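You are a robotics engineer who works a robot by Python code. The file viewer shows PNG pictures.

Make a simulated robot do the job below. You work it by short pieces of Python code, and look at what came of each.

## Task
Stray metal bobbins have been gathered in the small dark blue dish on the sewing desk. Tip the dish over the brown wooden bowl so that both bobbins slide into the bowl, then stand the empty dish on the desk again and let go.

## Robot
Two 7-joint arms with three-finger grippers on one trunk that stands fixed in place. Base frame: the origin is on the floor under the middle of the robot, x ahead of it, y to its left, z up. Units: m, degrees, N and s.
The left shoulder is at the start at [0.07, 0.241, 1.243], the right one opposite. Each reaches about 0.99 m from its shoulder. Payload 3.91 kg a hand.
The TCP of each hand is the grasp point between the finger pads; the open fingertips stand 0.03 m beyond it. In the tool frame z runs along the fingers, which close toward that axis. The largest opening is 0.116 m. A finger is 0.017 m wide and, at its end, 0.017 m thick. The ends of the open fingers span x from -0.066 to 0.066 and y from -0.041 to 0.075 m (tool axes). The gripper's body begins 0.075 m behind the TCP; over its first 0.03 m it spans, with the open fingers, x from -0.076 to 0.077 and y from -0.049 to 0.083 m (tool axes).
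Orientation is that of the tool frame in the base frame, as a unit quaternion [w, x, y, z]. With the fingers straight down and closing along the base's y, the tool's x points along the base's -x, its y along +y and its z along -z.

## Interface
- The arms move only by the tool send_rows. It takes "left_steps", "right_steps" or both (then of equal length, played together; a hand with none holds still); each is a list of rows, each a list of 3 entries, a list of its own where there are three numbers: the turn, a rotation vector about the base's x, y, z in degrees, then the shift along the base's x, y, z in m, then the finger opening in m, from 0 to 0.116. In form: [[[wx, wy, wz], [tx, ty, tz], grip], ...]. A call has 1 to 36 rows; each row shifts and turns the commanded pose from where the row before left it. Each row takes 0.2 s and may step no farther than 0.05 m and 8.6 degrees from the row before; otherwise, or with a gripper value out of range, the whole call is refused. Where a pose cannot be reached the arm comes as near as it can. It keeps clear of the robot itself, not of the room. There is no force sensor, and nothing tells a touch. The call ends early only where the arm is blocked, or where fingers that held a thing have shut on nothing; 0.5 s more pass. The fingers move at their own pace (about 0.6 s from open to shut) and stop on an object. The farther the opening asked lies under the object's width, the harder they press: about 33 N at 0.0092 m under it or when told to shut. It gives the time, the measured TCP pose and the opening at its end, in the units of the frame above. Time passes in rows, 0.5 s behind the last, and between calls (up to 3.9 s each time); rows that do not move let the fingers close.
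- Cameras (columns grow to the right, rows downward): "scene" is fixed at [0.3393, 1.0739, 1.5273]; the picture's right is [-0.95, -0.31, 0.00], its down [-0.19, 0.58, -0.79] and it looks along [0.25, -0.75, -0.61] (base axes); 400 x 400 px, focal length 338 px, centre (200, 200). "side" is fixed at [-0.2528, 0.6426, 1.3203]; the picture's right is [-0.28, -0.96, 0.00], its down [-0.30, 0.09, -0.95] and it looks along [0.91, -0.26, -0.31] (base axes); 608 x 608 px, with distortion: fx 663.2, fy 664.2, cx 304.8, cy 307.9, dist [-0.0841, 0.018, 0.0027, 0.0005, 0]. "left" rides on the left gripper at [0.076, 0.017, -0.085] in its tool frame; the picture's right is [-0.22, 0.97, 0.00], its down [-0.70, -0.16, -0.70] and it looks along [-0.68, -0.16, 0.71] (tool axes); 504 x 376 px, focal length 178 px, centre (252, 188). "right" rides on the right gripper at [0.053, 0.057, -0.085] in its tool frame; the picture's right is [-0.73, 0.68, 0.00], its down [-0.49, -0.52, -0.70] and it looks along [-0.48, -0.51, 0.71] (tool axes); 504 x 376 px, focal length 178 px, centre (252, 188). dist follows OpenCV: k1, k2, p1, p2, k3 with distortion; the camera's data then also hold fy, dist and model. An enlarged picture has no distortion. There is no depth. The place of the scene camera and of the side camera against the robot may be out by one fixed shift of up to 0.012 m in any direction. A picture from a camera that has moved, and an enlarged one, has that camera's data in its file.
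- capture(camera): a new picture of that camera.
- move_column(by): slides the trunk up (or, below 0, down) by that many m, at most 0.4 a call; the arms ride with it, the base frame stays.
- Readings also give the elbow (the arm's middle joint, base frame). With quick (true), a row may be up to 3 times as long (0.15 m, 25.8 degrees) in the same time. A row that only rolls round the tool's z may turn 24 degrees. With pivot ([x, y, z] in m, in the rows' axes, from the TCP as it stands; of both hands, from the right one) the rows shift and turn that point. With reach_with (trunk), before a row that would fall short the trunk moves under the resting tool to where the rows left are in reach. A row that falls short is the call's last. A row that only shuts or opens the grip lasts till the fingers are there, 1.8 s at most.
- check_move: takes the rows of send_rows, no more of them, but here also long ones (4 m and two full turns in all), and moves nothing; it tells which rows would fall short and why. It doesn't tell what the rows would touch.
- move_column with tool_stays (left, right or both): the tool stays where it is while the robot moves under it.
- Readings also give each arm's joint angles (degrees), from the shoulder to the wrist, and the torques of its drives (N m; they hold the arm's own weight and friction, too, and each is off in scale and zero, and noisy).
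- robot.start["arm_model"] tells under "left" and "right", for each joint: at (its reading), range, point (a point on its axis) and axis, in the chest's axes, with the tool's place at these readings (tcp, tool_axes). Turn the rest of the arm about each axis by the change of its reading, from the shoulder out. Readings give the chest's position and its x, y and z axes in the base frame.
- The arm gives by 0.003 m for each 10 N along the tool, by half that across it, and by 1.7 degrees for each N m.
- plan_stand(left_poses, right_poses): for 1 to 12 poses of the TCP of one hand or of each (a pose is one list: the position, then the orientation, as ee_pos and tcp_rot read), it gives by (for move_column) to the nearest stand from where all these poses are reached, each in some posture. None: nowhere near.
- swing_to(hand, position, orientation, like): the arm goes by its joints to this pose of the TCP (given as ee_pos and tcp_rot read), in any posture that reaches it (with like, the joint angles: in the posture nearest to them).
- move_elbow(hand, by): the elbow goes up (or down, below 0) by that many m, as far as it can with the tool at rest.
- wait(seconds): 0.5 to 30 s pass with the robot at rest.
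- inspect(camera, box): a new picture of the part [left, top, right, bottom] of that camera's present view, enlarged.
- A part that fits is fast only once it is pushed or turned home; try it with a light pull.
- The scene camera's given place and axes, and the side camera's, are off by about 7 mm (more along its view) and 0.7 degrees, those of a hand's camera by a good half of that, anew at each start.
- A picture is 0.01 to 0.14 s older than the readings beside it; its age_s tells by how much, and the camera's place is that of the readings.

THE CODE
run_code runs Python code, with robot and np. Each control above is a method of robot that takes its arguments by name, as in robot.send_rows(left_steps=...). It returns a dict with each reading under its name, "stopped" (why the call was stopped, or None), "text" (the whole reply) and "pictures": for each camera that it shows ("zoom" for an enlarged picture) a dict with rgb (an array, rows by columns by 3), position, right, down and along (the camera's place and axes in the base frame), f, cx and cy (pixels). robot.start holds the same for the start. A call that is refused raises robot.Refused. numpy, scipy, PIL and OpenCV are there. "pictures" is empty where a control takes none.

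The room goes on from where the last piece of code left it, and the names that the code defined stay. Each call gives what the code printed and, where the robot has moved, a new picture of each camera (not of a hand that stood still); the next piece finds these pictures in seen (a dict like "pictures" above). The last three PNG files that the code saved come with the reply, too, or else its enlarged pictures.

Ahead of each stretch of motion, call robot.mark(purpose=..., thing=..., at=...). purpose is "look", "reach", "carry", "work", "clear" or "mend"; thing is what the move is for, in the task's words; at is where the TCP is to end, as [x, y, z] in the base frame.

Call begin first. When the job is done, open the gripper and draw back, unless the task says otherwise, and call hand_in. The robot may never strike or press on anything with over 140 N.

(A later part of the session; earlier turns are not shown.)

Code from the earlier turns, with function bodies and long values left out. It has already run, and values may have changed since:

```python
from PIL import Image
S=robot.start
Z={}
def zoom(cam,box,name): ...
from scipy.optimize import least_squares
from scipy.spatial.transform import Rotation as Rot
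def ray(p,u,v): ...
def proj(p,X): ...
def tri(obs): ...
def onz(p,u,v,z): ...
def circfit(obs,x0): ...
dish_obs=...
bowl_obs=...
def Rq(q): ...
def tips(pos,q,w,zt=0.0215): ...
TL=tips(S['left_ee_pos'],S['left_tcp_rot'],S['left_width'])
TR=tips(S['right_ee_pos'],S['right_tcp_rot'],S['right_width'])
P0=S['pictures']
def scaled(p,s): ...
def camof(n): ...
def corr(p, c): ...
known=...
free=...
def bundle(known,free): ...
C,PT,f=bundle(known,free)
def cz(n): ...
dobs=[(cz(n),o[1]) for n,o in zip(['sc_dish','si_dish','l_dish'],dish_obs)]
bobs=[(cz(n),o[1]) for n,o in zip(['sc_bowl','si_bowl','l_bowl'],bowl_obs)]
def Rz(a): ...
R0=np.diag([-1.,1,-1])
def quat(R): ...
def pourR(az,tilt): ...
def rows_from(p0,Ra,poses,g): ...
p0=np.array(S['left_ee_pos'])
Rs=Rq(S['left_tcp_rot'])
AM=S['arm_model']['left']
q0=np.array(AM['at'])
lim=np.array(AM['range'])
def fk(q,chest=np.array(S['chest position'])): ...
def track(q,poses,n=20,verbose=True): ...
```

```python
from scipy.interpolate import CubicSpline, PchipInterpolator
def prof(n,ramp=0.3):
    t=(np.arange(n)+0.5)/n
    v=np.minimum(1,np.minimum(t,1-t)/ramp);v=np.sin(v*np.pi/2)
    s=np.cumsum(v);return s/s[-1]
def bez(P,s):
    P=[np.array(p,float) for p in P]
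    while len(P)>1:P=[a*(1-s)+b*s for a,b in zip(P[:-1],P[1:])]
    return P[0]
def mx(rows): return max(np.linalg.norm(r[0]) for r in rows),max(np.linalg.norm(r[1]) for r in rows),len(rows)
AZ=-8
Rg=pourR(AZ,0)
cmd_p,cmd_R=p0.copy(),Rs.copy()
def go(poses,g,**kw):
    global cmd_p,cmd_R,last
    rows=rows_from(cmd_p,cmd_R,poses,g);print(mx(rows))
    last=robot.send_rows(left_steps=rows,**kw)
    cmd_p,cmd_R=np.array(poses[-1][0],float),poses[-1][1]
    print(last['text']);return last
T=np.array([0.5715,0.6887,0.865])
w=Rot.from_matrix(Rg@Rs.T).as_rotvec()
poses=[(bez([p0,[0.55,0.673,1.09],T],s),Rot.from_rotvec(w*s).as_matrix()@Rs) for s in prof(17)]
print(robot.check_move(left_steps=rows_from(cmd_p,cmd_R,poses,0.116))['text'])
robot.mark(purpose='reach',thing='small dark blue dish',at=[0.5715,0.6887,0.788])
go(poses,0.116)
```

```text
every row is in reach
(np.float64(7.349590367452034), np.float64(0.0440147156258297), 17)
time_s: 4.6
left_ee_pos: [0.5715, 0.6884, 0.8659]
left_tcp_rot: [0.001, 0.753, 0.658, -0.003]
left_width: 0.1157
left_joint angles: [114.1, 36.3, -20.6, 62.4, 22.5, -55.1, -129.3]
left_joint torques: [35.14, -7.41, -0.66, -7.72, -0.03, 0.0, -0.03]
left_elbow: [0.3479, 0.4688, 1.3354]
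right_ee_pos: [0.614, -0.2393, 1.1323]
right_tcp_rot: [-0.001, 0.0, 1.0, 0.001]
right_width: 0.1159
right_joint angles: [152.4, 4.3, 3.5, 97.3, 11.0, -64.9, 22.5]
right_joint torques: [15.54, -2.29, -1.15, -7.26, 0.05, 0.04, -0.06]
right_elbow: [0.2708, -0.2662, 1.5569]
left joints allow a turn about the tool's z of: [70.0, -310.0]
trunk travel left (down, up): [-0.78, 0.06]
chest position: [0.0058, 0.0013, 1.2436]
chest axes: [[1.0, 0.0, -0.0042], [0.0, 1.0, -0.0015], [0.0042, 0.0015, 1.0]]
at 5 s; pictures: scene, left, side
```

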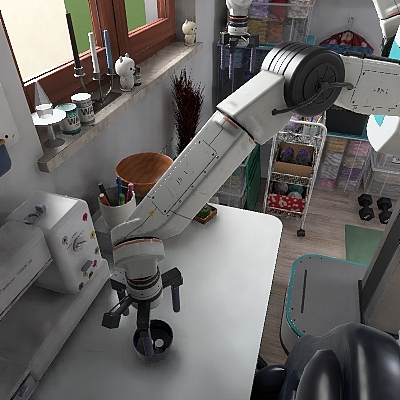

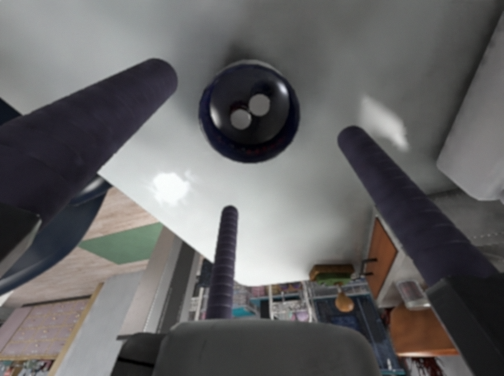

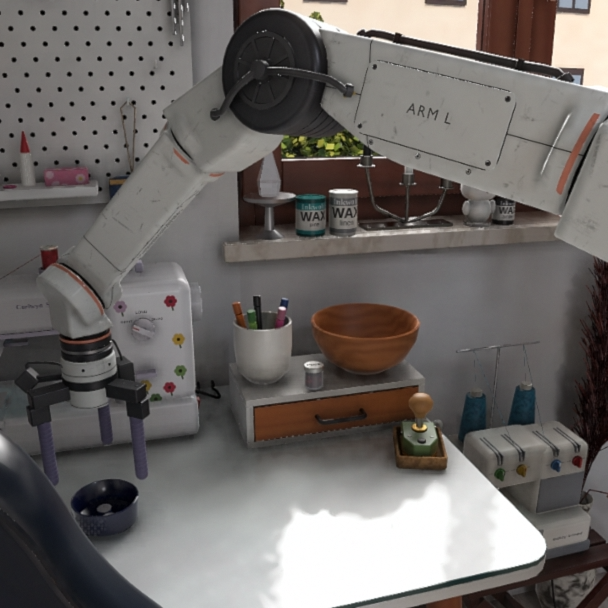

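```python
zoom('left',[168,48,336,174],'l_d2')
zoom('side',[25,410,165,550],'si_d2')
zoom('scene',[100,275,196,371],'sc_d2')
TL2=tips(last['left_ee_pos'],last['left_tcp_rot'],last['left_width'])
from PIL import ImageDraw
def circ(c,r,n=36):
    th=np.linspace(0,2*np.pi,n,endpoint=False);return np.stack([c[0]+r*np.cos(th),c[1]+r*np.sin(th),c[2]+0*th],1)
def overlay(n,pts,s=2):
    a=Z[n]['rgb'];a=(255*(a/255.)**0.7).astype(np.uint8)
    im=Image.fromarray(a).resize((a.shape[1]*s,a.shape[0]*s),Image.LANCZOS);d=ImageDraw.Draw(im)
    for u,v in proj(cz(n),pts)*s:d.ellipse([u-2,v-2,u+2,v+2],fill=(255,0,0))
    im.save(n+'.png')
for n in ['l_d2','si_d2','sc_d2']:
    overlay(n,np.vstack([TL2,circ([0.5715,0.6887,0.7885],0.0457),circ([0.5715,0.6887,0.750],0.0457,18)]));print(proj(cz(n),TL2)*2)
```

```text
l_d2 (376, 504, 3) {'position': array([0.5991, 0.7619, 0.9496]), 'right': array([ 0.9348, -0.3553,  0.0015]), 'down': array([-0.2539, -0.6652,  0.7022]), 'along': array([-0.2485, -0.6568, -0.7119]), 'f': 532.1, 'cx': 252.0, 'cy': 417.8, 'age_s': 0.038}
si_d2 (608, 608, 3) {'position': array([-0.2528,  0.6426,  1.3203]), 'right': array([-0.2788, -0.9603,  0.    ]), 'down': array([-0.3009,  0.0874, -0.9496]), 'along': array([ 0.912 , -0.2648, -0.3134]), 'f': 2756.6, 'cx': 1191.9, 'cy': -422.2, 'age_s': 0.092}
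sc_d2 (400, 400, 3) {'position': array([0.3393, 1.0739, 1.5273]), 'right': array([-0.95  , -0.3122,  0.    ]), 'down': array([-0.1906,  0.5801, -0.7919]), 'along': array([ 0.2472, -0.7523, -0.6106]), 'f': 1407.2, 'cx': 416.7, 'cy': -312.5, 'age_s': 0.114}
[[1104.1897  571.9391]
 [ -46.0674  216.3308]
 [ 374.6734 1011.913 ]]
[[ 723.3206  243.3246]
 [ 251.5889  593.8678]
 [1015.8606  529.2629]]
[[218.7967 305.8849]
 [416.4263 641.7901]
 [639.5295 275.8765]]
at 5 s; pictures: l_d2.png, si_d2.png, sc_d2.png
```

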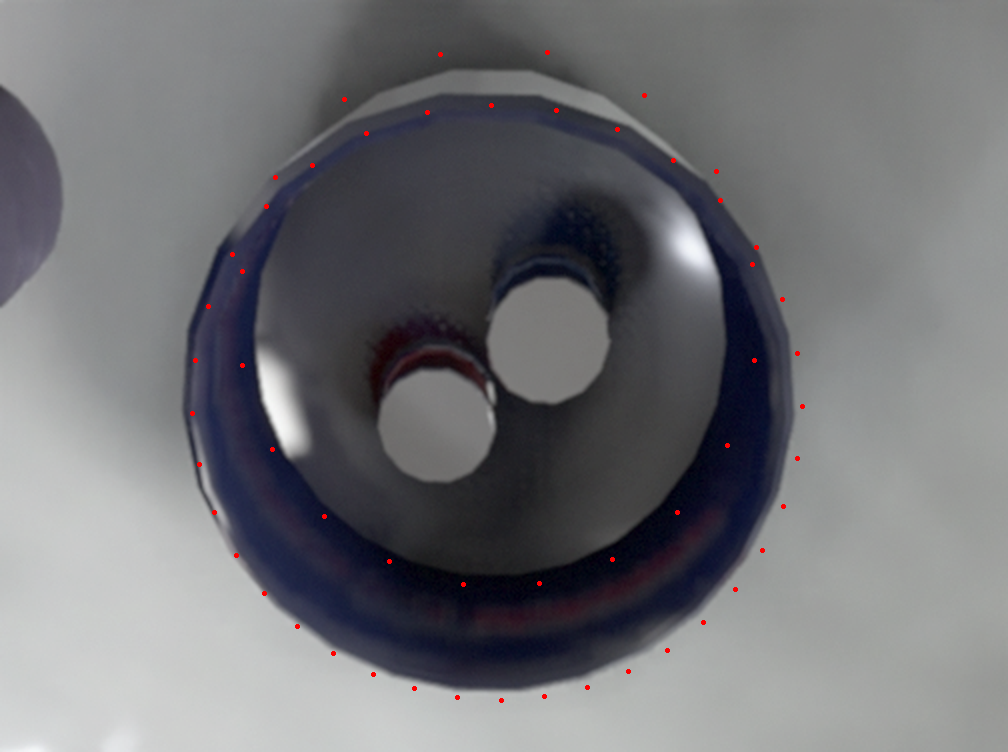

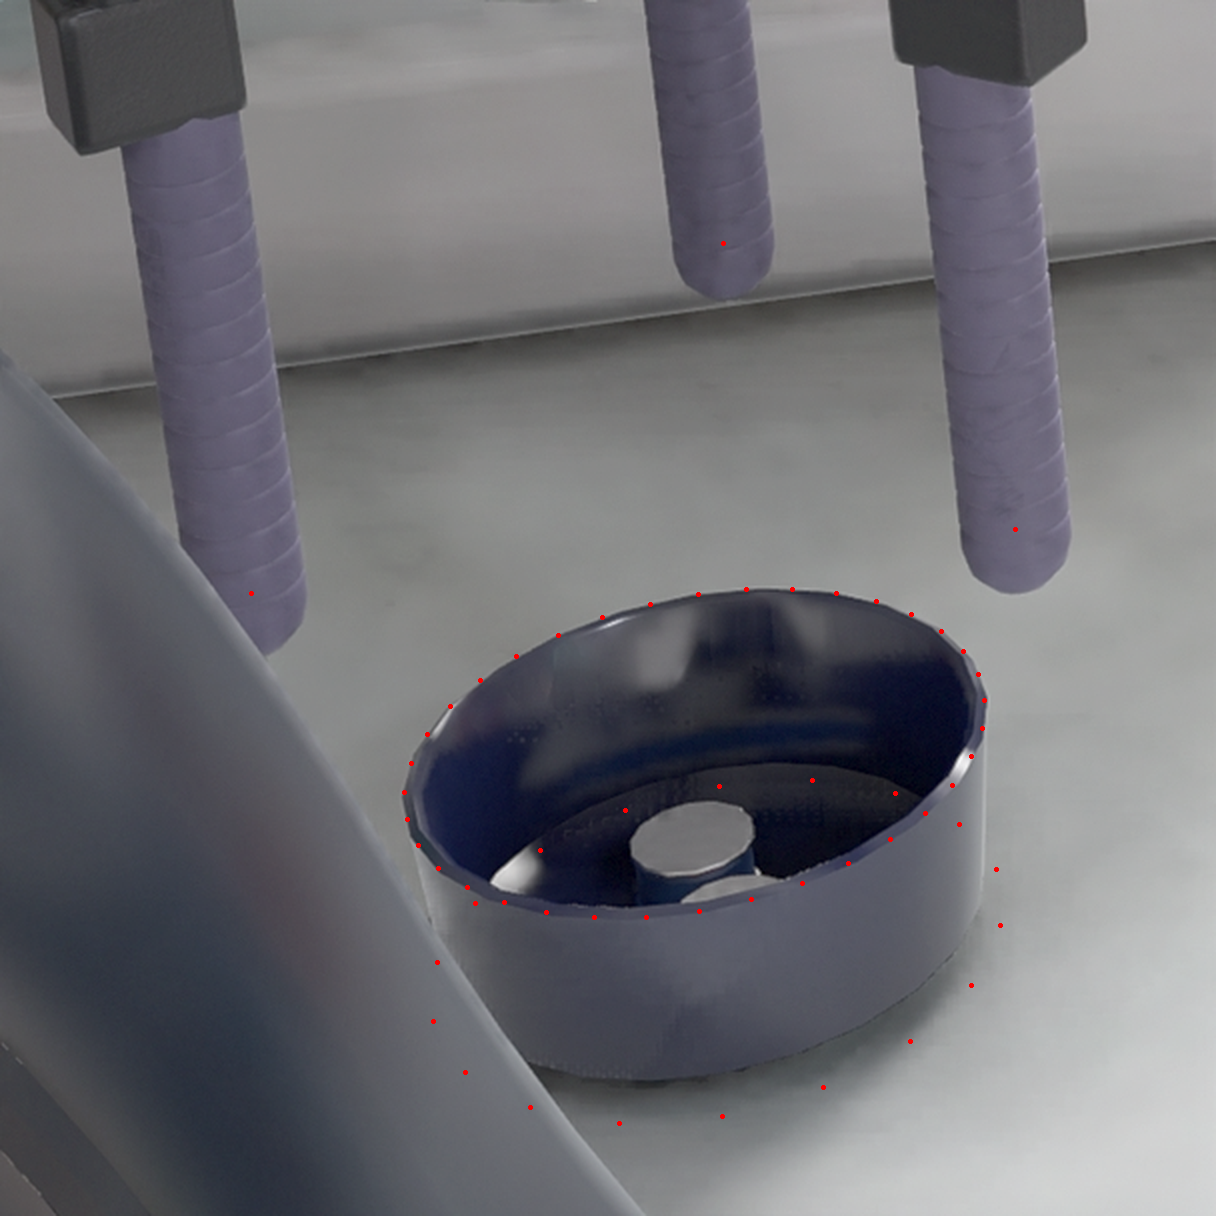

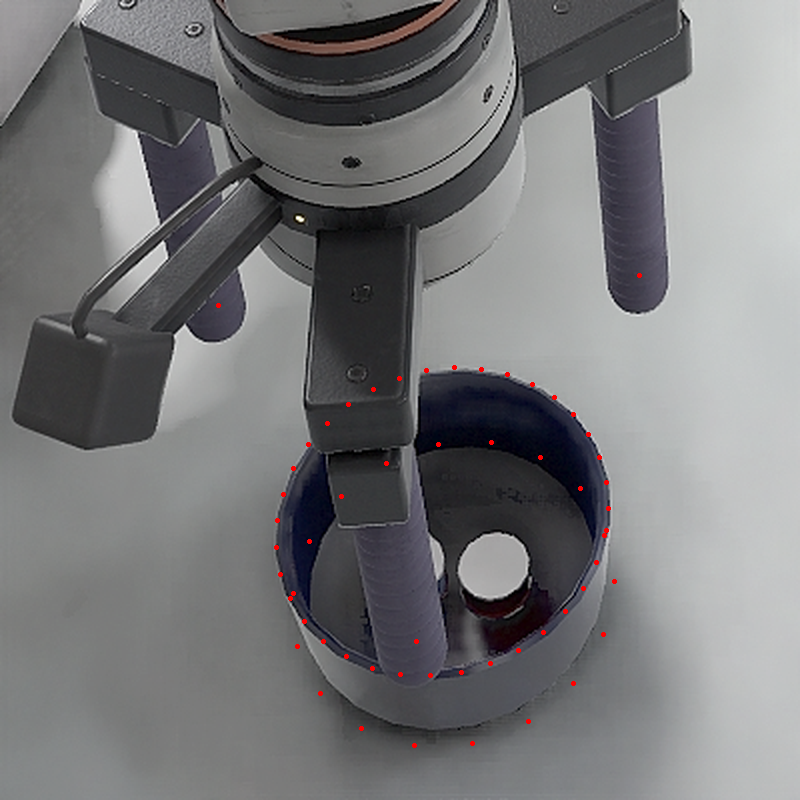

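```python
G=np.array([0.571,0.690,0.790])
robot.mark(purpose='reach',thing='small dark blue dish',at=G.tolist())
a=cmd_p.copy()
poses=[(a+(G-a)*s,Rg) for s in prof(6,0.4)]+[(G,Rg)]*2
go(poses,[0.116]*7+[0.082])
```

```text
(np.float64(5.002351147076791e-15), np.float64(0.01742129591041717), 8)
time_s: 6.8
left_ee_pos: [0.5694, 0.6886, 0.7904]
left_tcp_rot: [0.002, 0.754, 0.657, -0.003]
left_width: 0.0893
left_joint angles: [102.0, 37.8, -14.9, 54.8, 24.9, -52.9, -131.2]
left_joint torques: [36.37, -4.01, -0.85, -7.43, -0.04, -0.02, 0.05]
left_elbow: [0.3579, 0.4734, 1.2734]
right_ee_pos: [0.614, -0.2387, 1.133]
right_tcp_rot: [-0.001, 0.0, 1.0, 0.001]
right_width: 0.1159
right_joint angles: [152.5, 4.3, 3.5, 97.2, 11.1, -65.1, 22.5]
right_joint torques: [15.51, -2.35, -0.96, -7.18, 0.04, 0.03, -0.07]
right_elbow: [0.2698, -0.2691, 1.5546]
left joints allow a turn about the tool's z of: [70.0, -310.0]
trunk travel left (down, up): [-0.78, 0.06]
chest position: [0.0044, 0.0016, 1.2422]
chest axes: [[1.0, 0.0, -0.0042], [0.0, 1.0, -0.0016], [0.0042, 0.0016, 1.0]]
at 7 s; pictures: scene, left, side
```

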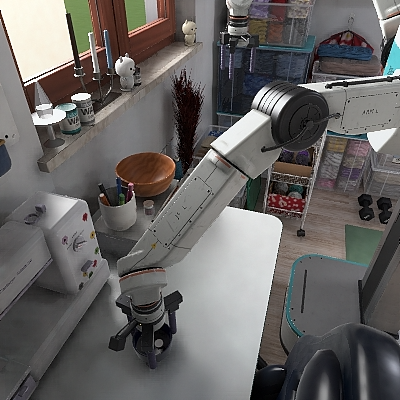

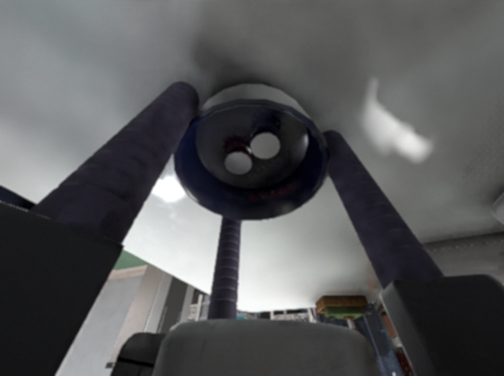

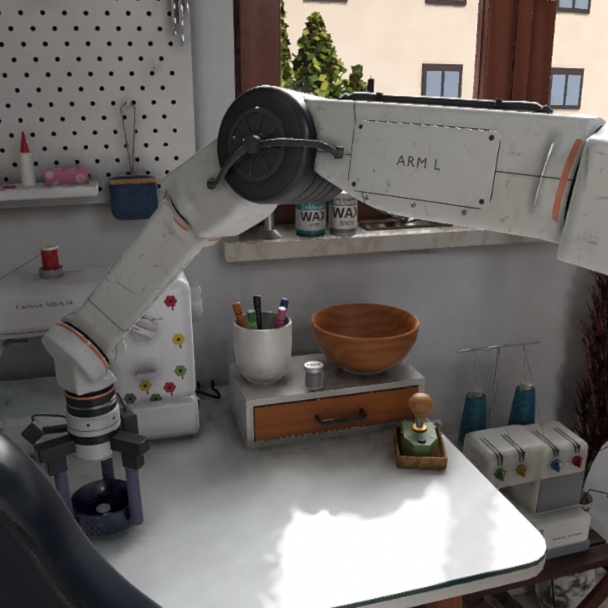

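```python
Gmeas=np.array(last['left_ee_pos']);qG=np.array(last['left_joint angles'])
zoom('left',[160,70,344,230],'l_g')
zoom('side',[25,410,165,550],'si_g')
B=np.array([0.792,0.2243,0.927]);dirv=Rz(AZ)@[1,0,0];lip=np.array([0,-0.0445,0.0015])
H=[circ([0,0,0.0015],0.0457),circ([0,0,0.04],0.043)]
for z in np.arange(-0.17,-0.07,0.008):H.append(circ([0,0,z],0.038))
for z in np.arange(-0.28,-0.17,0.015):H.append(circ([0,0,z],0.075))
for an in (90,-30,210):
    Ra=Rz(an)
    for z in np.arange(-0.06,0.031,0.01):H.append(circ([0.0532,0,z],0.0085,8)@Ra.T)
    H.append(np.array([[x,y,z] for x in (0.04,0.053,0.068) for y in (-0.013,0,0.013) for z in (-0.085,-0.07,-0.052)])@Ra.T)
    H.append(np.array([[x,y,z] for x in (0.04,0.06,0.083) for y in (-0.013,0.013) for z in (-0.105,-0.09,-0.078)])@Ra.T)
H.append(np.array([[0.088+x,0.02+y,-0.097+z] for x in (-.022,.022) for y in (-.022,.022) for z in (-.022,.022)]))
H=np.vstack(H)
from scipy.spatial import cKDTree
OB={'bowl':np.vstack([circ(B,0.097,120),circ(B-[0,0,0.03],0.09,120)]),
'knob':np.vstack([circ(PT['knob']+[0,0,0.02*np.sin(a)],0.021*np.cos(a),12) for a in (0,.5,1,1.5)]),
'pens':np.vstack([circ([0.79,0.41,z],0.06) for z in (0.9,0.94,0.98)]),
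'pins':circ(PT['pins'],0.016),'box':np.linspace(PT['FL'],PT['FR'],50)}
OT={k:cKDTree(v) for k,v in OB.items()}
def clear(poses):
    W=np.vstack([H@R.T+p for p,R in poses]);return {k:round(float(t.query(W)[0].min()),3) for k,t in OT.items()}
lipz=PchipInterpolator([0,45,75,95,115,125,140],[1.018,0.980,0.963,0.960,0.975,0.995,1.04])
lipd=PchipInterpolator([0,45,75,95,140],[0.068,0.042,0.018,0.012,0.012])
def pour(t):
    R=pourR(AZ,t);L=B-dirv*float(lipd(t));L[2]=lipz(t);return L-R@lip,R
for t in (0,20,45,60,75,90,100,110,115,120,125,130,140):print(t,pour(t)[0],clear([pour(t)]))
N=32;n1=20;n2=16
s1=np.r_[prof(n1),np.ones(N-n1)];s2=np.r_[np.zeros(N-n2),prof(n2)]
E=pour(0)[0]
CP=[G,G+[0,0,0.17],[0.57,0.58,1.03],[0.57,0.25,1.03],E]
carry=[(bez(CP,a)+pour(75*b)[0]-E,pour(75*b)[1]) for a,b in zip(s1,s2)]
rows=rows_from(cmd_p,cmd_R,carry,0.082);print(mx(rows),clear(carry))
print(robot.check_move(left_steps=rows_from(cmd_p,cmd_R,carry+[pour(t) for t in (95,115,125,140)],0.082))['text'])
track(qG,carry[1::2]+[pour(t) for t in (95,115,125,140)],n=4);
```

```text
l_g (376, 504, 3) {'position': array([0.5979, 0.7627, 0.874 ]), 'right': array([ 0.9355, -0.3531,  0.0004]), 'down': array([-0.2507, -0.6633,  0.7051]), 'along': array([-0.2488, -0.6598, -0.7091]), 'f': 419.0, 'cx': 252.0, 'cy': 277.3, 'age_s': 0.022}
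si_g (608, 608, 3) {'position': array([-0.2528,  0.6426,  1.3203]), 'right': array([-0.2788, -0.9603,  0.    ]), 'down': array([-0.3009,  0.0874, -0.9496]), 'along': array([ 0.912 , -0.2648, -0.3134]), 'f': 2756.6, 'cx': 1191.9, 'cy': -422.2, 'age_s': 0.076}
0 [0.7687 0.2276 1.0195] {'bowl': 0.061, 'knob': 0.156, 'pens': 0.072, 'pins': 0.116, 'box': 0.142}
20 [0.7757 0.2266 1.0158] {'bowl': 0.06, 'knob': 0.158, 'pens': 0.069, 'pins': 0.11, 'box': 0.131}
45 [0.7805 0.2259 1.0125] {'bowl': 0.06, 'knob': 0.17, 'pens': 0.07, 'pins': 0.11, 'box': 0.133}
60 [0.784  0.2254 1.0091] {'bowl': 0.059, 'knob': 0.157, 'pens': 0.07, 'pins': 0.115, 'box': 0.14}
75 [0.7841 0.2254 1.0064] {'bowl': 0.05, 'knob': 0.132, 'pens': 0.054, 'pins': 0.103, 'box': 0.138}
90 [0.7781 0.2263 1.0048] {'bowl': 0.03, 'knob': 0.095, 'pens': 0.042, 'pins': 0.08, 'box': 0.114}
100 [0.771  0.2273 1.0048] {'bowl': 0.018, 'knob': 0.067, 'pens': 0.041, 'pins': 0.067, 'box': 0.1}
110 [0.7636 0.2283 1.0107] {'bowl': 0.012, 'knob': 0.046, 'pens': 0.042, 'pins': 0.06, 'box': 0.089}
115 [0.7601 0.2288 1.0147] {'bowl': 0.01, 'knob': 0.037, 'pens': 0.043, 'pins': 0.057, 'box': 0.085}
120 [0.7568 0.2292 1.0213] {'bowl': 0.01, 'knob': 0.028, 'pens': 0.043, 'pins': 0.056, 'box': 0.074}
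125 [0.7536 0.2297 1.0306] {'bowl': 0.012, 'knob': 0.022, 'pens': 0.043, 'pins': 0.058, 'box': 0.065}
130 [0.7507 0.2301 1.0411] {'bowl': 0.014, 'knob': 0.015, 'pens': 0.043, 'pins': 0.062, 'box': 0.057}
140 [0.7454 0.2308 1.0675] {'bowl': 0.014, 'knob': 0.004, 'pens': 0.048, 'pins': 0.058, 'box': 0.047}
(np.float64(5.9806658617588555), np.float64(0.04798845626029335), 32) {'bowl': 0.05, 'knob': 0.132, 'pens': 0.054, 'pins': 0.103, 'box': 0.13}
every row is in reach
[ 104.   37.  -16.   55.   25.  -54. -130.] elb [0.36 0.47 1.28] wr [0.57 0.69 1.04] maxstep 0.4 min6 53 err 0.0
[ 113.   35.  -21.   63.   23.  -55. -129.] elb [0.35 0.46 1.33] wr [0.57 0.68 1.09] maxstep 2.5 min6 54 err 0.0
[ 123.   30.  -25.   72.   22.  -54. -127.] elb [0.35 0.44 1.39] wr [0.57 0.65 1.15] maxstep 2.8 min6 54 err 0.0
[ 131.   23.  -26.   83.   22.  -53. -124.] elb [0.34 0.4  1.44] wr [0.57 0.59 1.19] maxstep 2.8 min6 53 err 0.0
[ 136.   15.  -24.   91.   23.  -51. -119.] elb [0.34 0.35 1.48] wr [0.58 0.51 1.22] maxstep 2.4 min6 51 err 0.0
[ 138.    6.  -20.   95.   26.  -51. -112.] elb [0.34 0.29 1.5 ] wr [0.6  0.42 1.24] maxstep 2.2 min6 51 err 0.0
[ 137.   -2.  -14.   93.   30.  -54. -103.] elb [0.35 0.24 1.49] wr [0.63 0.33 1.25] maxstep 2.3 min6 52 err 0.0
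[131.  -7. -11.  82.  33. -61. -94.] elb [0.37 0.2  1.46] wr [0.69 0.26 1.25] maxstep 3.1 min6 56 err 0.0
[125.  -8. -10.  70.  34. -63. -90.] elb [0.39 0.19 1.43] wr [0.73 0.23 1.24] maxstep 3.2 min6 61 err 0.0
[126.  -8.  -9.  73.  33. -49. -97.] elb [0.39 0.2  1.43] wr [0.72 0.23 1.24] maxstep 3.5 min6 49 err 0.0
[ 130.   -5.   -5.   83.   33.  -27. -110.] elb [0.37 0.21 1.46] wr [0.68 0.24 1.22] maxstep 5.4 min6 27 err 0.0
[ 132.    4.    3.   92.   28.   -4. -126.] elb [0.37 0.26 1.47] wr [0.64 0.25 1.19] maxstep 5.9 min6 4 err 0.0
[ 129.   17.   14.   98.   13.   18. -136.] elb [0.36 0.34 1.45] wr [0.61 0.25 1.16] maxstep 5.9 min6 2 err 0.0
[ 123.   27.   21.  101.   -7.   37. -139.] elb [0.37 0.4  1.4 ] wr [0.59 0.25 1.12] maxstep 5.1 min6 23 err 0.0
[ 118.   31.   25.  102.  -23.   50. -138.] elb [0.37 0.42 1.37] wr [0.57 0.26 1.08] maxstep 4.1 min6 40 err 0.0
[ 116.   32.   26.  102.  -28.   56. -138.] elb [0.37 0.42 1.36] wr [0.57 0.26 1.06] maxstep 1.5 min6 52 err 0.0
[ 105.   32.   28.   98.  -55.   84. -140.] elb [0.39 0.42 1.3 ] wr [0.55 0.26 0.98] maxstep 7.2 min6 63 err 0.0
[  95.   29.   30.   89.  -77.  110. -148.] elb [0.4  0.41 1.25] wr [0.56 0.26 0.92] maxstep 6.8 min6 90 err 0.0
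[  91.   28.   32.   84.  -88.  122. -153.] elb [0.41 0.4  1.22] wr [0.57 0.26 0.9 ] maxstep 3.0 min6 113 err 0.0
[  87.   27.   37.   77. -105.  137. -163.] elb [0.41 0.39 1.2 ] wr [0.6  0.25 0.9 ] maxstep 4.5 min6 126 err 0.0
at 7 s; pictures: scene, side, l_g.png, si_g.png
```

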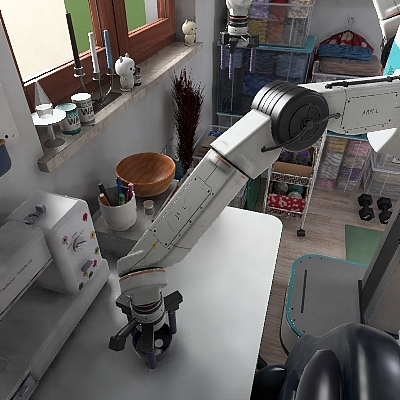

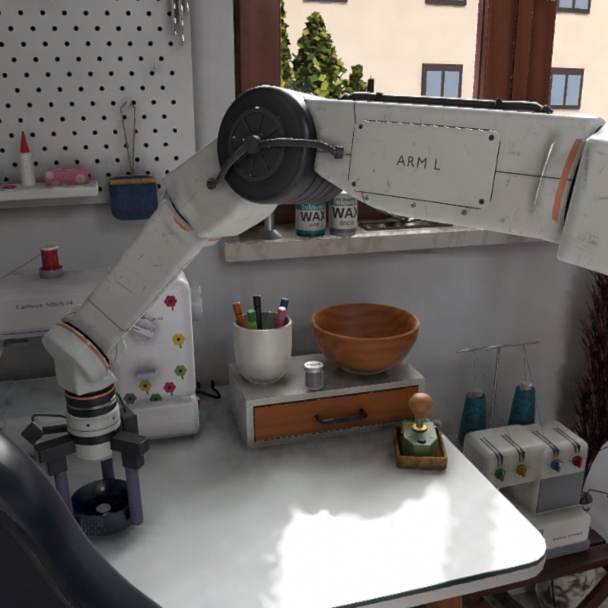

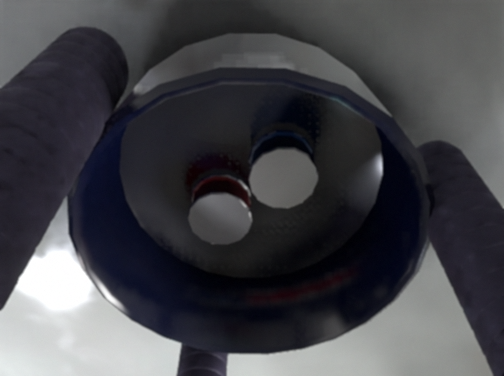

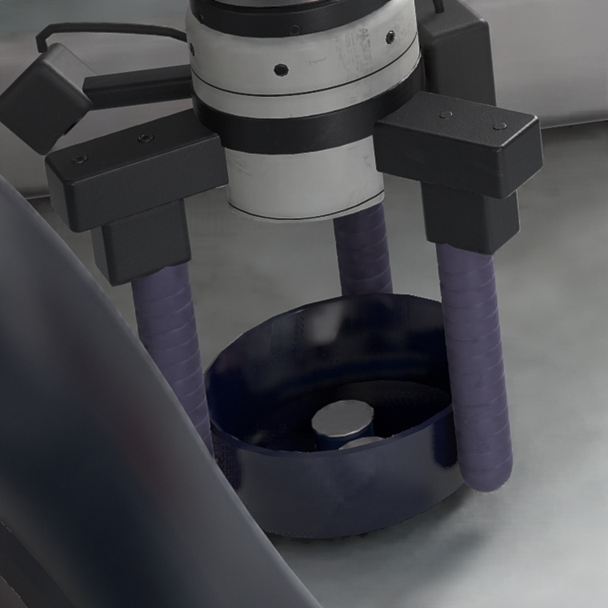

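```python
robot.mark(purpose='carry',thing='small dark blue dish',at=carry[-1][0].tolist())
go(carry,0.082)
zoom('left',[130,50,390,244],'l_p')
zoom('side',[220,190,480,450],'si_p')
zoom('scene',[90,90,250,250],'sc_p')
```

```text
(np.float64(5.9806658617588555), np.float64(0.04798845626029335), 32)
time_s: 8.8
left_ee_pos: [0.5707, 0.6275, 0.9373]
left_tcp_rot: [0.002, 0.754, 0.657, -0.003]
left_width: 0.0821
left_joint angles: [127.9, 27.9, -26.3, 77.7, 21.8, -53.4, -126.4]
left_joint torques: [36.05, -9.07, -0.78, -7.6, 0.05, -0.05, 0.1]
left_elbow: [0.3397, 0.425, 1.4156]
right_ee_pos: [0.6147, -0.2379, 1.1333]
right_tcp_rot: [-0.001, 0.0, 1.0, 0.001]
right_width: 0.1159
right_joint angles: [152.4, 4.2, 3.5, 97.2, 11.1, -65.0, 22.6]
right_joint torques: [15.94, -1.84, -1.52, -7.08, -0.04, 0.15, -0.1]
right_elbow: [0.2724, -0.2649, 1.5547]
left joints allow a turn about the tool's z of: [90.0, -320.0]
trunk travel left (down, up): [-0.78, 0.06]
chest position: [0.0047, 0.003, 1.2415]
chest axes: [[1.0, 0.0002, -0.0045], [-0.0002, 1.0, -0.0019], [0.0045, 0.0019, 1.0]]
stopped in row 7 (left hand): the held thing left the tool; the commanded pose is now the measured one
l_p (376, 504, 3) {'position': array([0.5983, 0.7013, 1.0224]), 'right': array([ 0.9347, -0.3556, -0.0011]), 'down': array([-0.2514, -0.663 ,  0.7051]), 'along': array([-0.2515, -0.6588, -0.7091]), 'f': 345.6, 'cx': 236.5, 'cy': 267.5, 'age_s': 0.041}
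si_p (608, 608, 3) {'position': array([-0.2528,  0.6426,  1.3203]), 'right': array([-0.2788, -0.9603,  0.    ]), 'down': array([-0.3009,  0.0874, -0.9496]), 'along': array([ 0.912 , -0.2648, -0.3134]), 'f': 1538.9, 'cx': 197.7, 'cy': 276.1, 'age_s': 0.095}
sc_p (400, 400, 3) {'position': array([0.3393, 1.0739, 1.5273]), 'right': array([-0.95  , -0.3122,  0.    ]), 'down': array([-0.1906,  0.5801, -0.7919]), 'along': array([ 0.2472, -0.7523, -0.6106]), 'f': 844.3, 'cx': 275.0, 'cy': 275.0, 'age_s': 0.116}
at 9 s; pictures: scene, left, side, l_p.png, si_p.png, sc_p.png
```

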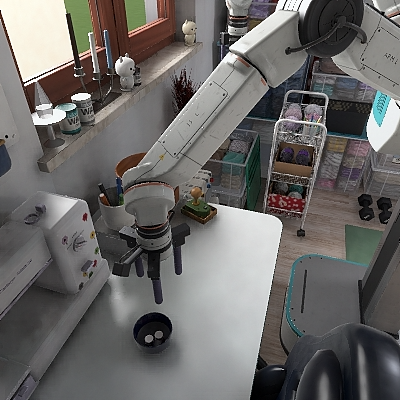

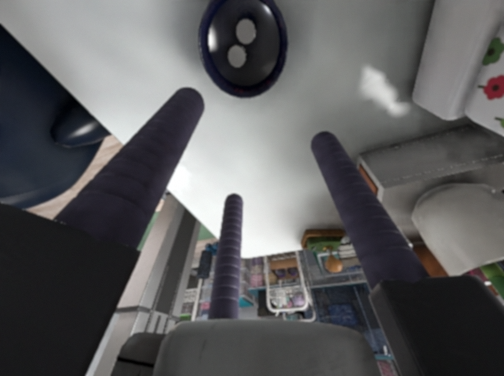

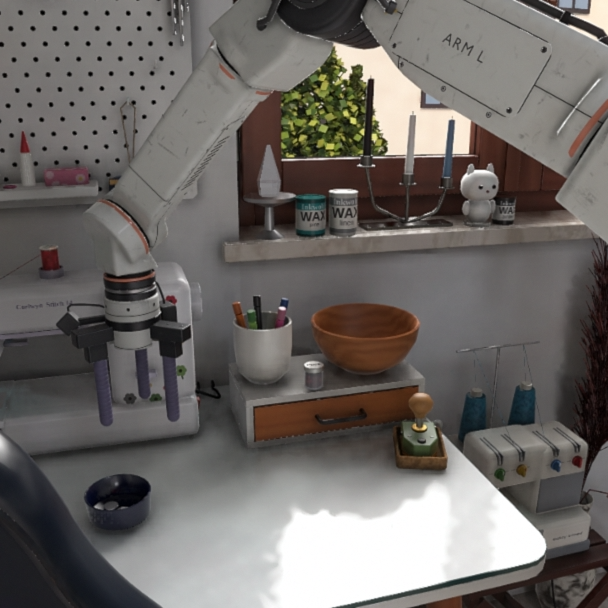

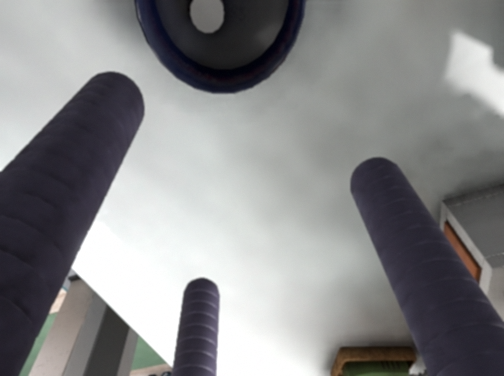

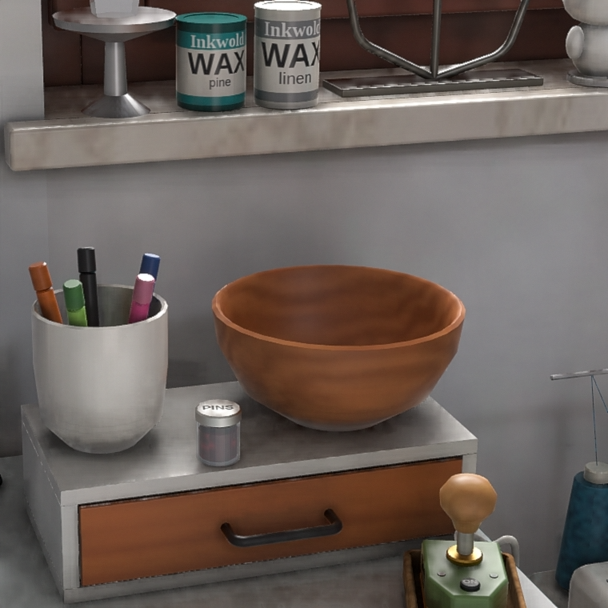

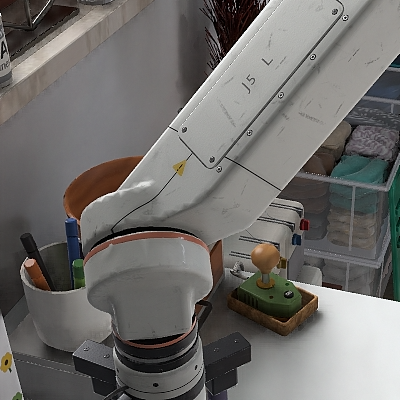

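```python
cmd_p=np.array(last['left_ee_pos']);cmd_R=Rq(last['left_tcp_rot'])
zoom('left',[170,0,320,112],'l_d3')
zoom('side',[66,450,168,552],'si_d3')
zoom('scene',[120,298,187,365],'sc_d3')
for n in ['l_d3','si_d3','sc_d3']: overlay(n,np.array([[0.5715,0.6887,0.7885]]))
```

```text
l_d3 (376, 504, 3) {'position': array([0.5983, 0.7013, 1.0224]), 'right': array([ 0.9347, -0.3556, -0.0011]), 'down': array([-0.2514, -0.663 ,  0.7051]), 'along': array([-0.2515, -0.6588, -0.7091]), 'f': 598.6, 'cx': 275.5, 'cy': 631.1, 'age_s': 0.041}
si_d3 (608, 608, 3) {'position': array([-0.2528,  0.6426,  1.3203]), 'right': array([-0.2788, -0.9603,  0.    ]), 'down': array([-0.3009,  0.0874, -0.9496]), 'along': array([ 0.912 , -0.2648, -0.3134]), 'f': 3799.2, 'cx': 1396.6, 'cy': -815.6, 'age_s': 0.095}
sc_d3 (400, 400, 3) {'position': array([0.3393, 1.0739, 1.5273]), 'right': array([-0.95  , -0.3122,  0.    ]), 'down': array([-0.1906,  0.5801, -0.7919]), 'along': array([ 0.2472, -0.7523, -0.6106]), 'f': 2016.3, 'cx': 477.6, 'cy': -585.1, 'age_s': 0.116}
at 9 s; pictures: l_d3.png, si_d3.png, sc_d3.png
```

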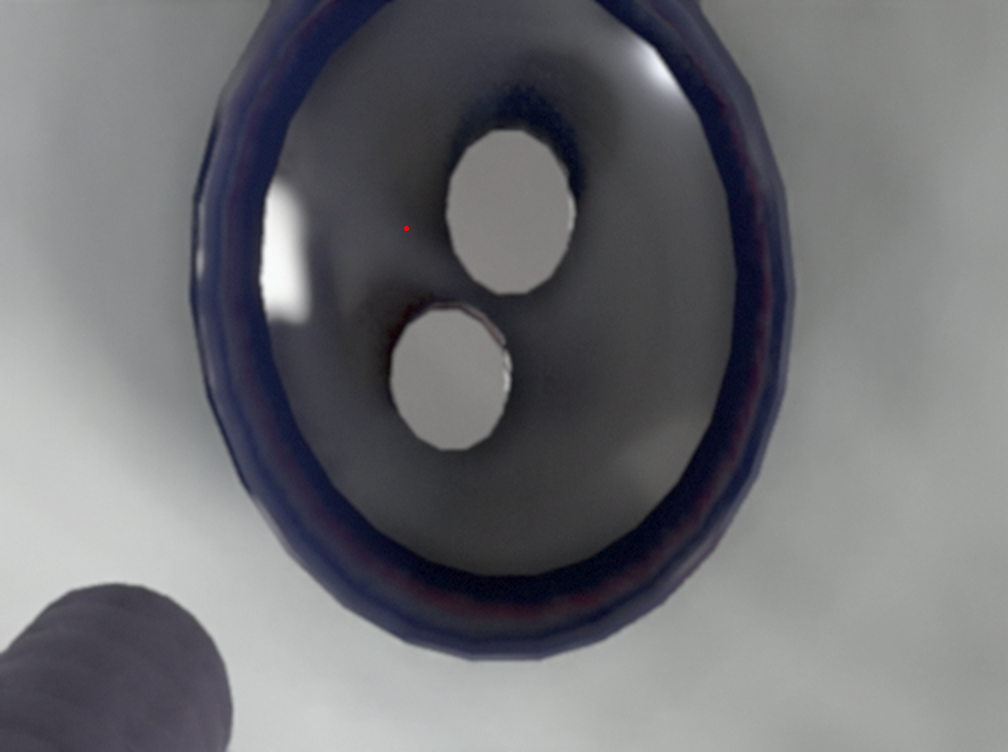

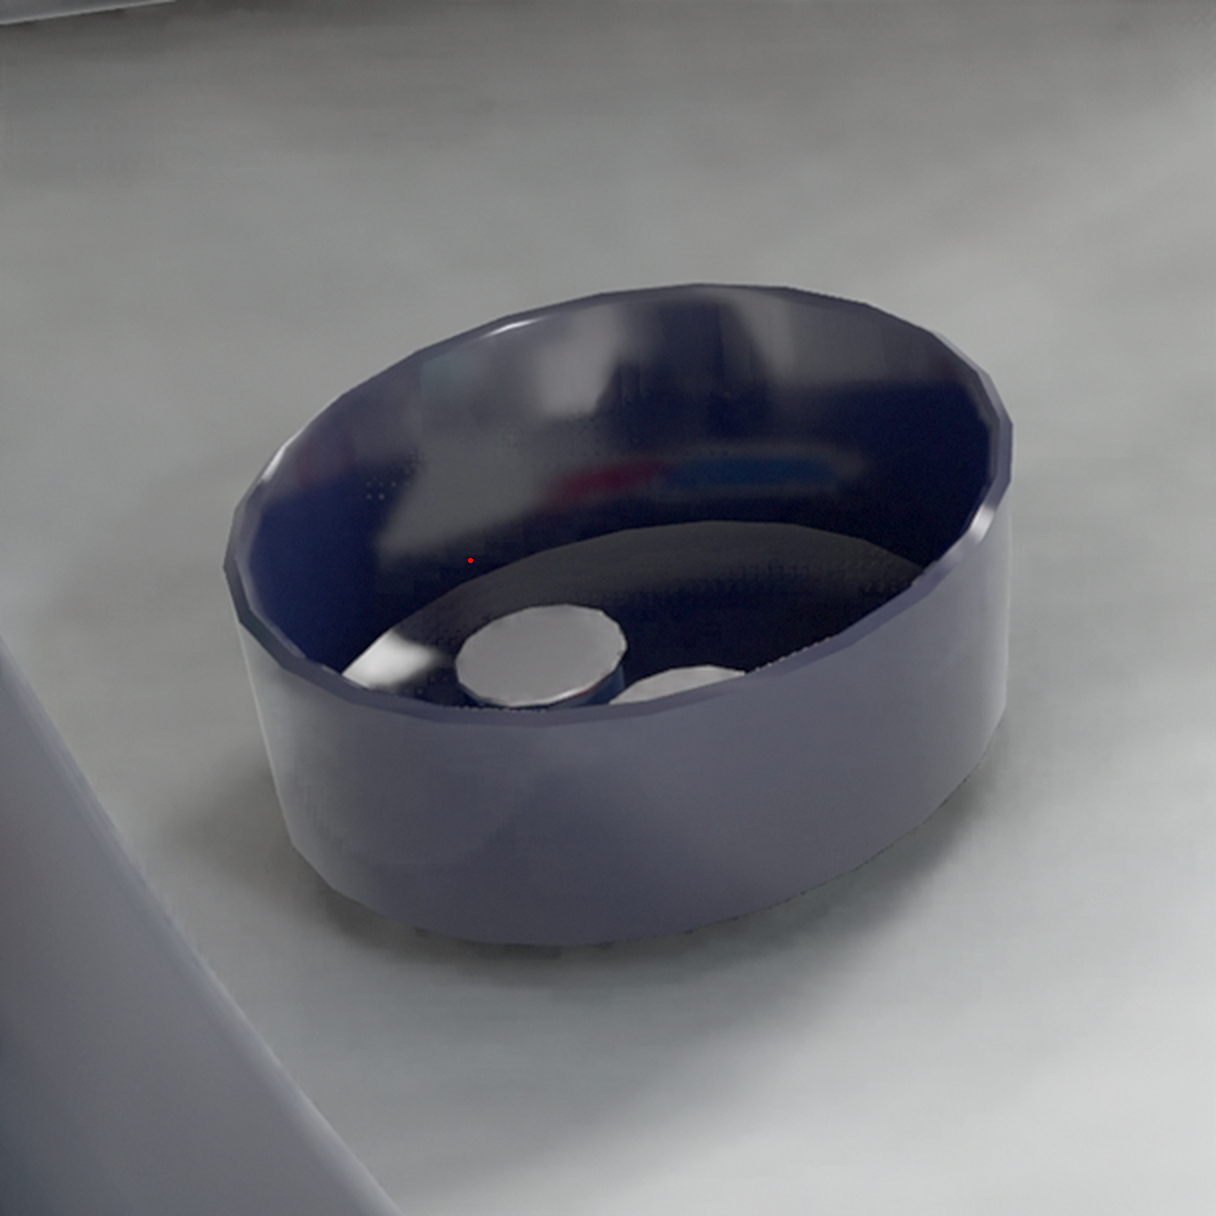

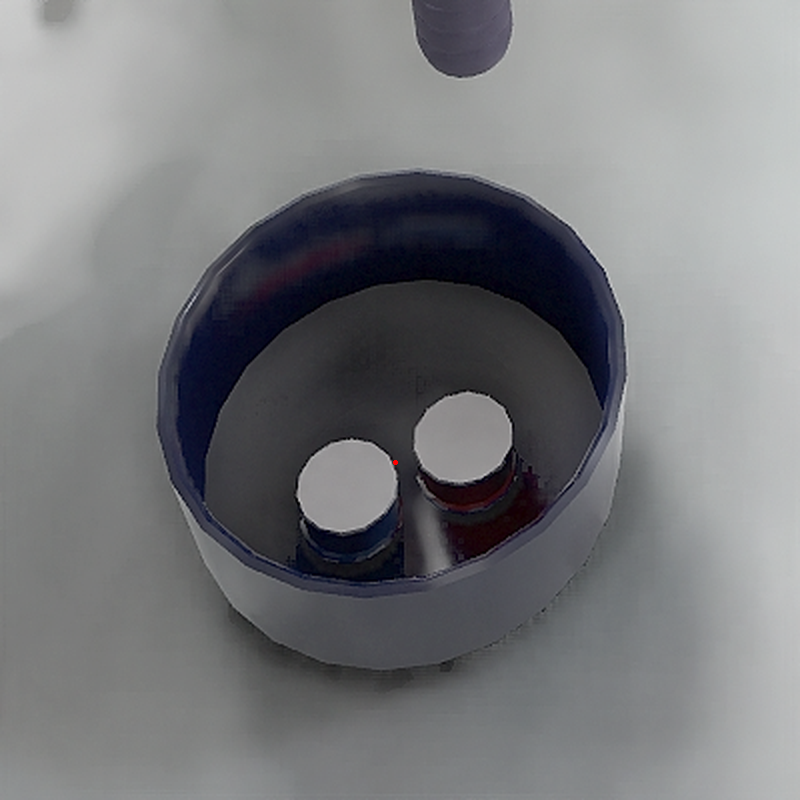

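```python
h=lambda L:[(u/2,v/2) for u,v in L]
known2=known+[(TL2[0],[('si_d2',723/2,249/2),('sc_d2',213/2,311/2)]),(TL2[1],[('si_d2',252/2,601/2),('sc_d2',413/2,651/2)]),(TL2[2],[('si_d2',1016/2,538/2),('sc_d2',636/2,283/2)])]
free2={k:list(v) for k,v in free.items() if k not in('mach_corner','sill_top')}
free2['bobB'].append(('l_d2',549/2,340/2));free2['bobR'].append(('l_d2',436/2,425/2))
free2['bobB3']=[('l_d3',510/2,211/2),('si_d3',541/2,655/2),('sc_d3',348/2,486/2)]
free2['bobR3']=[('l_d3',450/2,378/2),('sc_d3',463/2,438/2)]
C,PT2,f=bundle(known2,free2);print(C[:,:3],np.degrees(C[:,3:]));print(np.abs(f).max())
for k in PT2:print(k,PT2[k])
rim3=[(cz('l_d3'),h([(191,280),(215,120),(205,390),(290,555),(400,640),(510,660),(660,608),(760,475),(795,295),(750,85)])),
(cz('si_d3'),h([(224,570),(237,510),(335,400),(500,318),(700,283),(865,304),(990,378),(1012,440),(985,540),(860,640),(680,710),(530,727),(345,704),(240,622)])),
(cz('sc_d3'),h([(157,420),(175,315),(265,220),(420,170),(530,193),(607,273),(627,375),(580,482),(480,568),(370,598),(255,575),(178,490)]))]
D3,e=circfit(rim3,[0.577,0.667,0.7885,0.0457]);print(D3,e.max())
for o in rim3:
    P=np.array([onz(o[0],u,v,D3[2]) for u,v in o[1]]);A=np.c_[2*P[:,:2],np.ones(len(P))];s=np.linalg.lstsq(A,(P[:,:2]**2).sum(1),rcond=None)[0];print(s[:2],np.sqrt(s[2]+s[0]**2+s[1]**2))
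bot3=[(cz('si_d3'),h([(295,848),(332,890),(400,922),(480,942),(570,945),(670,934),(770,905),(870,855),(950,795),(1003,715)])),
(cz('sc_d3'),h([(210,572),(240,615),(285,648),(335,666),(385,669),(440,662),(490,640),(540,605),(580,562),(607,515)]))]
print(circfit(bot3,[D3[0],D3[1],0.752,0.042]))
print(circfit([(cz(n),o[1]) for n,o in zip(['sc_bowl','si_bowl','l_bowl'],bowl_obs)],[0.79,0.224,0.927,0.097])[0])
for i in range(8):print(i+1,carry[i][0])
```

```text
[[ 0.0062 -0.0023  0.02  ]
 [ 0.0012 -0.0031  0.0027]
 [ 0.0015 -0.0003  0.0072]] [[-0.263   0.2758  0.2491]
 [-0.1528  0.0579  0.0544]
 [-0.2276  0.0422 -0.1962]]
2.615313645398259
bobB [0.5827 0.6927 0.7649]
bobR [0.5595 0.6858 0.7628]
pins [0.734  0.3385 0.8789]
FL [0.7101 0.4599 0.84  ]
FR [0.7117 0.1406 0.8389]
FLb [0.711  0.4592 0.7528]
black [0.8367 0.4115 0.9758]
pink [0.7546 0.3865 0.9773]
knob [0.6344 0.1851 0.8338]
sill_bot [0.973  0.4398 1.0051]
crystal [1.0176 0.3438 1.2191]
flower [0.7801 0.5646 0.9981]
cathead [ 1.0175 -0.1222  1.1276]
bobB3 [0.5854 0.6832 0.7661]
bobR3 [0.5677 0.6669 0.7659]
[0.5789 0.6712 0.7904 0.0456] 0.0013987099188028187
[0.5786 0.6709] 0.04522698802432792
[0.5793 0.6711] 0.04593913380260035
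[0.579  0.6713] 0.04587721748646767
(array([0.5795, 0.6714, 0.7586, 0.043 ]), array([0.0003, 0.    , 0.0003, 0.    , 0.0002, 0.0002, 0.0002, 0.0003,
       0.0001, 0.0004, 0.0005, 0.0001, 0.0002, 0.0004, 0.0001, 0.0003,
       0.0003, 0.0005, 0.0001, 0.0004]))
[0.7907 0.2256 0.9282 0.0967]
1 [0.571  0.69   0.7956]
2 [0.571  0.6893 0.8116]
3 [0.571  0.6865 0.8357]
4 [0.571  0.6795 0.8644]
5 [0.5711 0.6664 0.8943]
6 [0.5715 0.6464 0.9223]
7 [0.5724 0.6201 0.9464]
8 [0.5743 0.5881 0.9668]
at 9 s; pictures: none, as the robot has not moved
```

```python
D1=circfit([(cz(n),o[1]) for n,o in zip(['sc_dish','si_dish','l_dish'],dish_obs)],[0.571,0.69,0.79,0.0457])[0];print(D1)
TG=tips(Gmeas,[0.002,0.754,0.657,-0.003],0.0893)
for n in ['l_g','si_g']: overlay(n,np.vstack([TG,circ(D1[:3],0.0457),circ([D1[0],D1[1],0.7586],0.043,18)]))
```

```text
[0.5705 0.6887 0.7907 0.0455]
at 9 s; pictures: l_g.png, si_g.png
```

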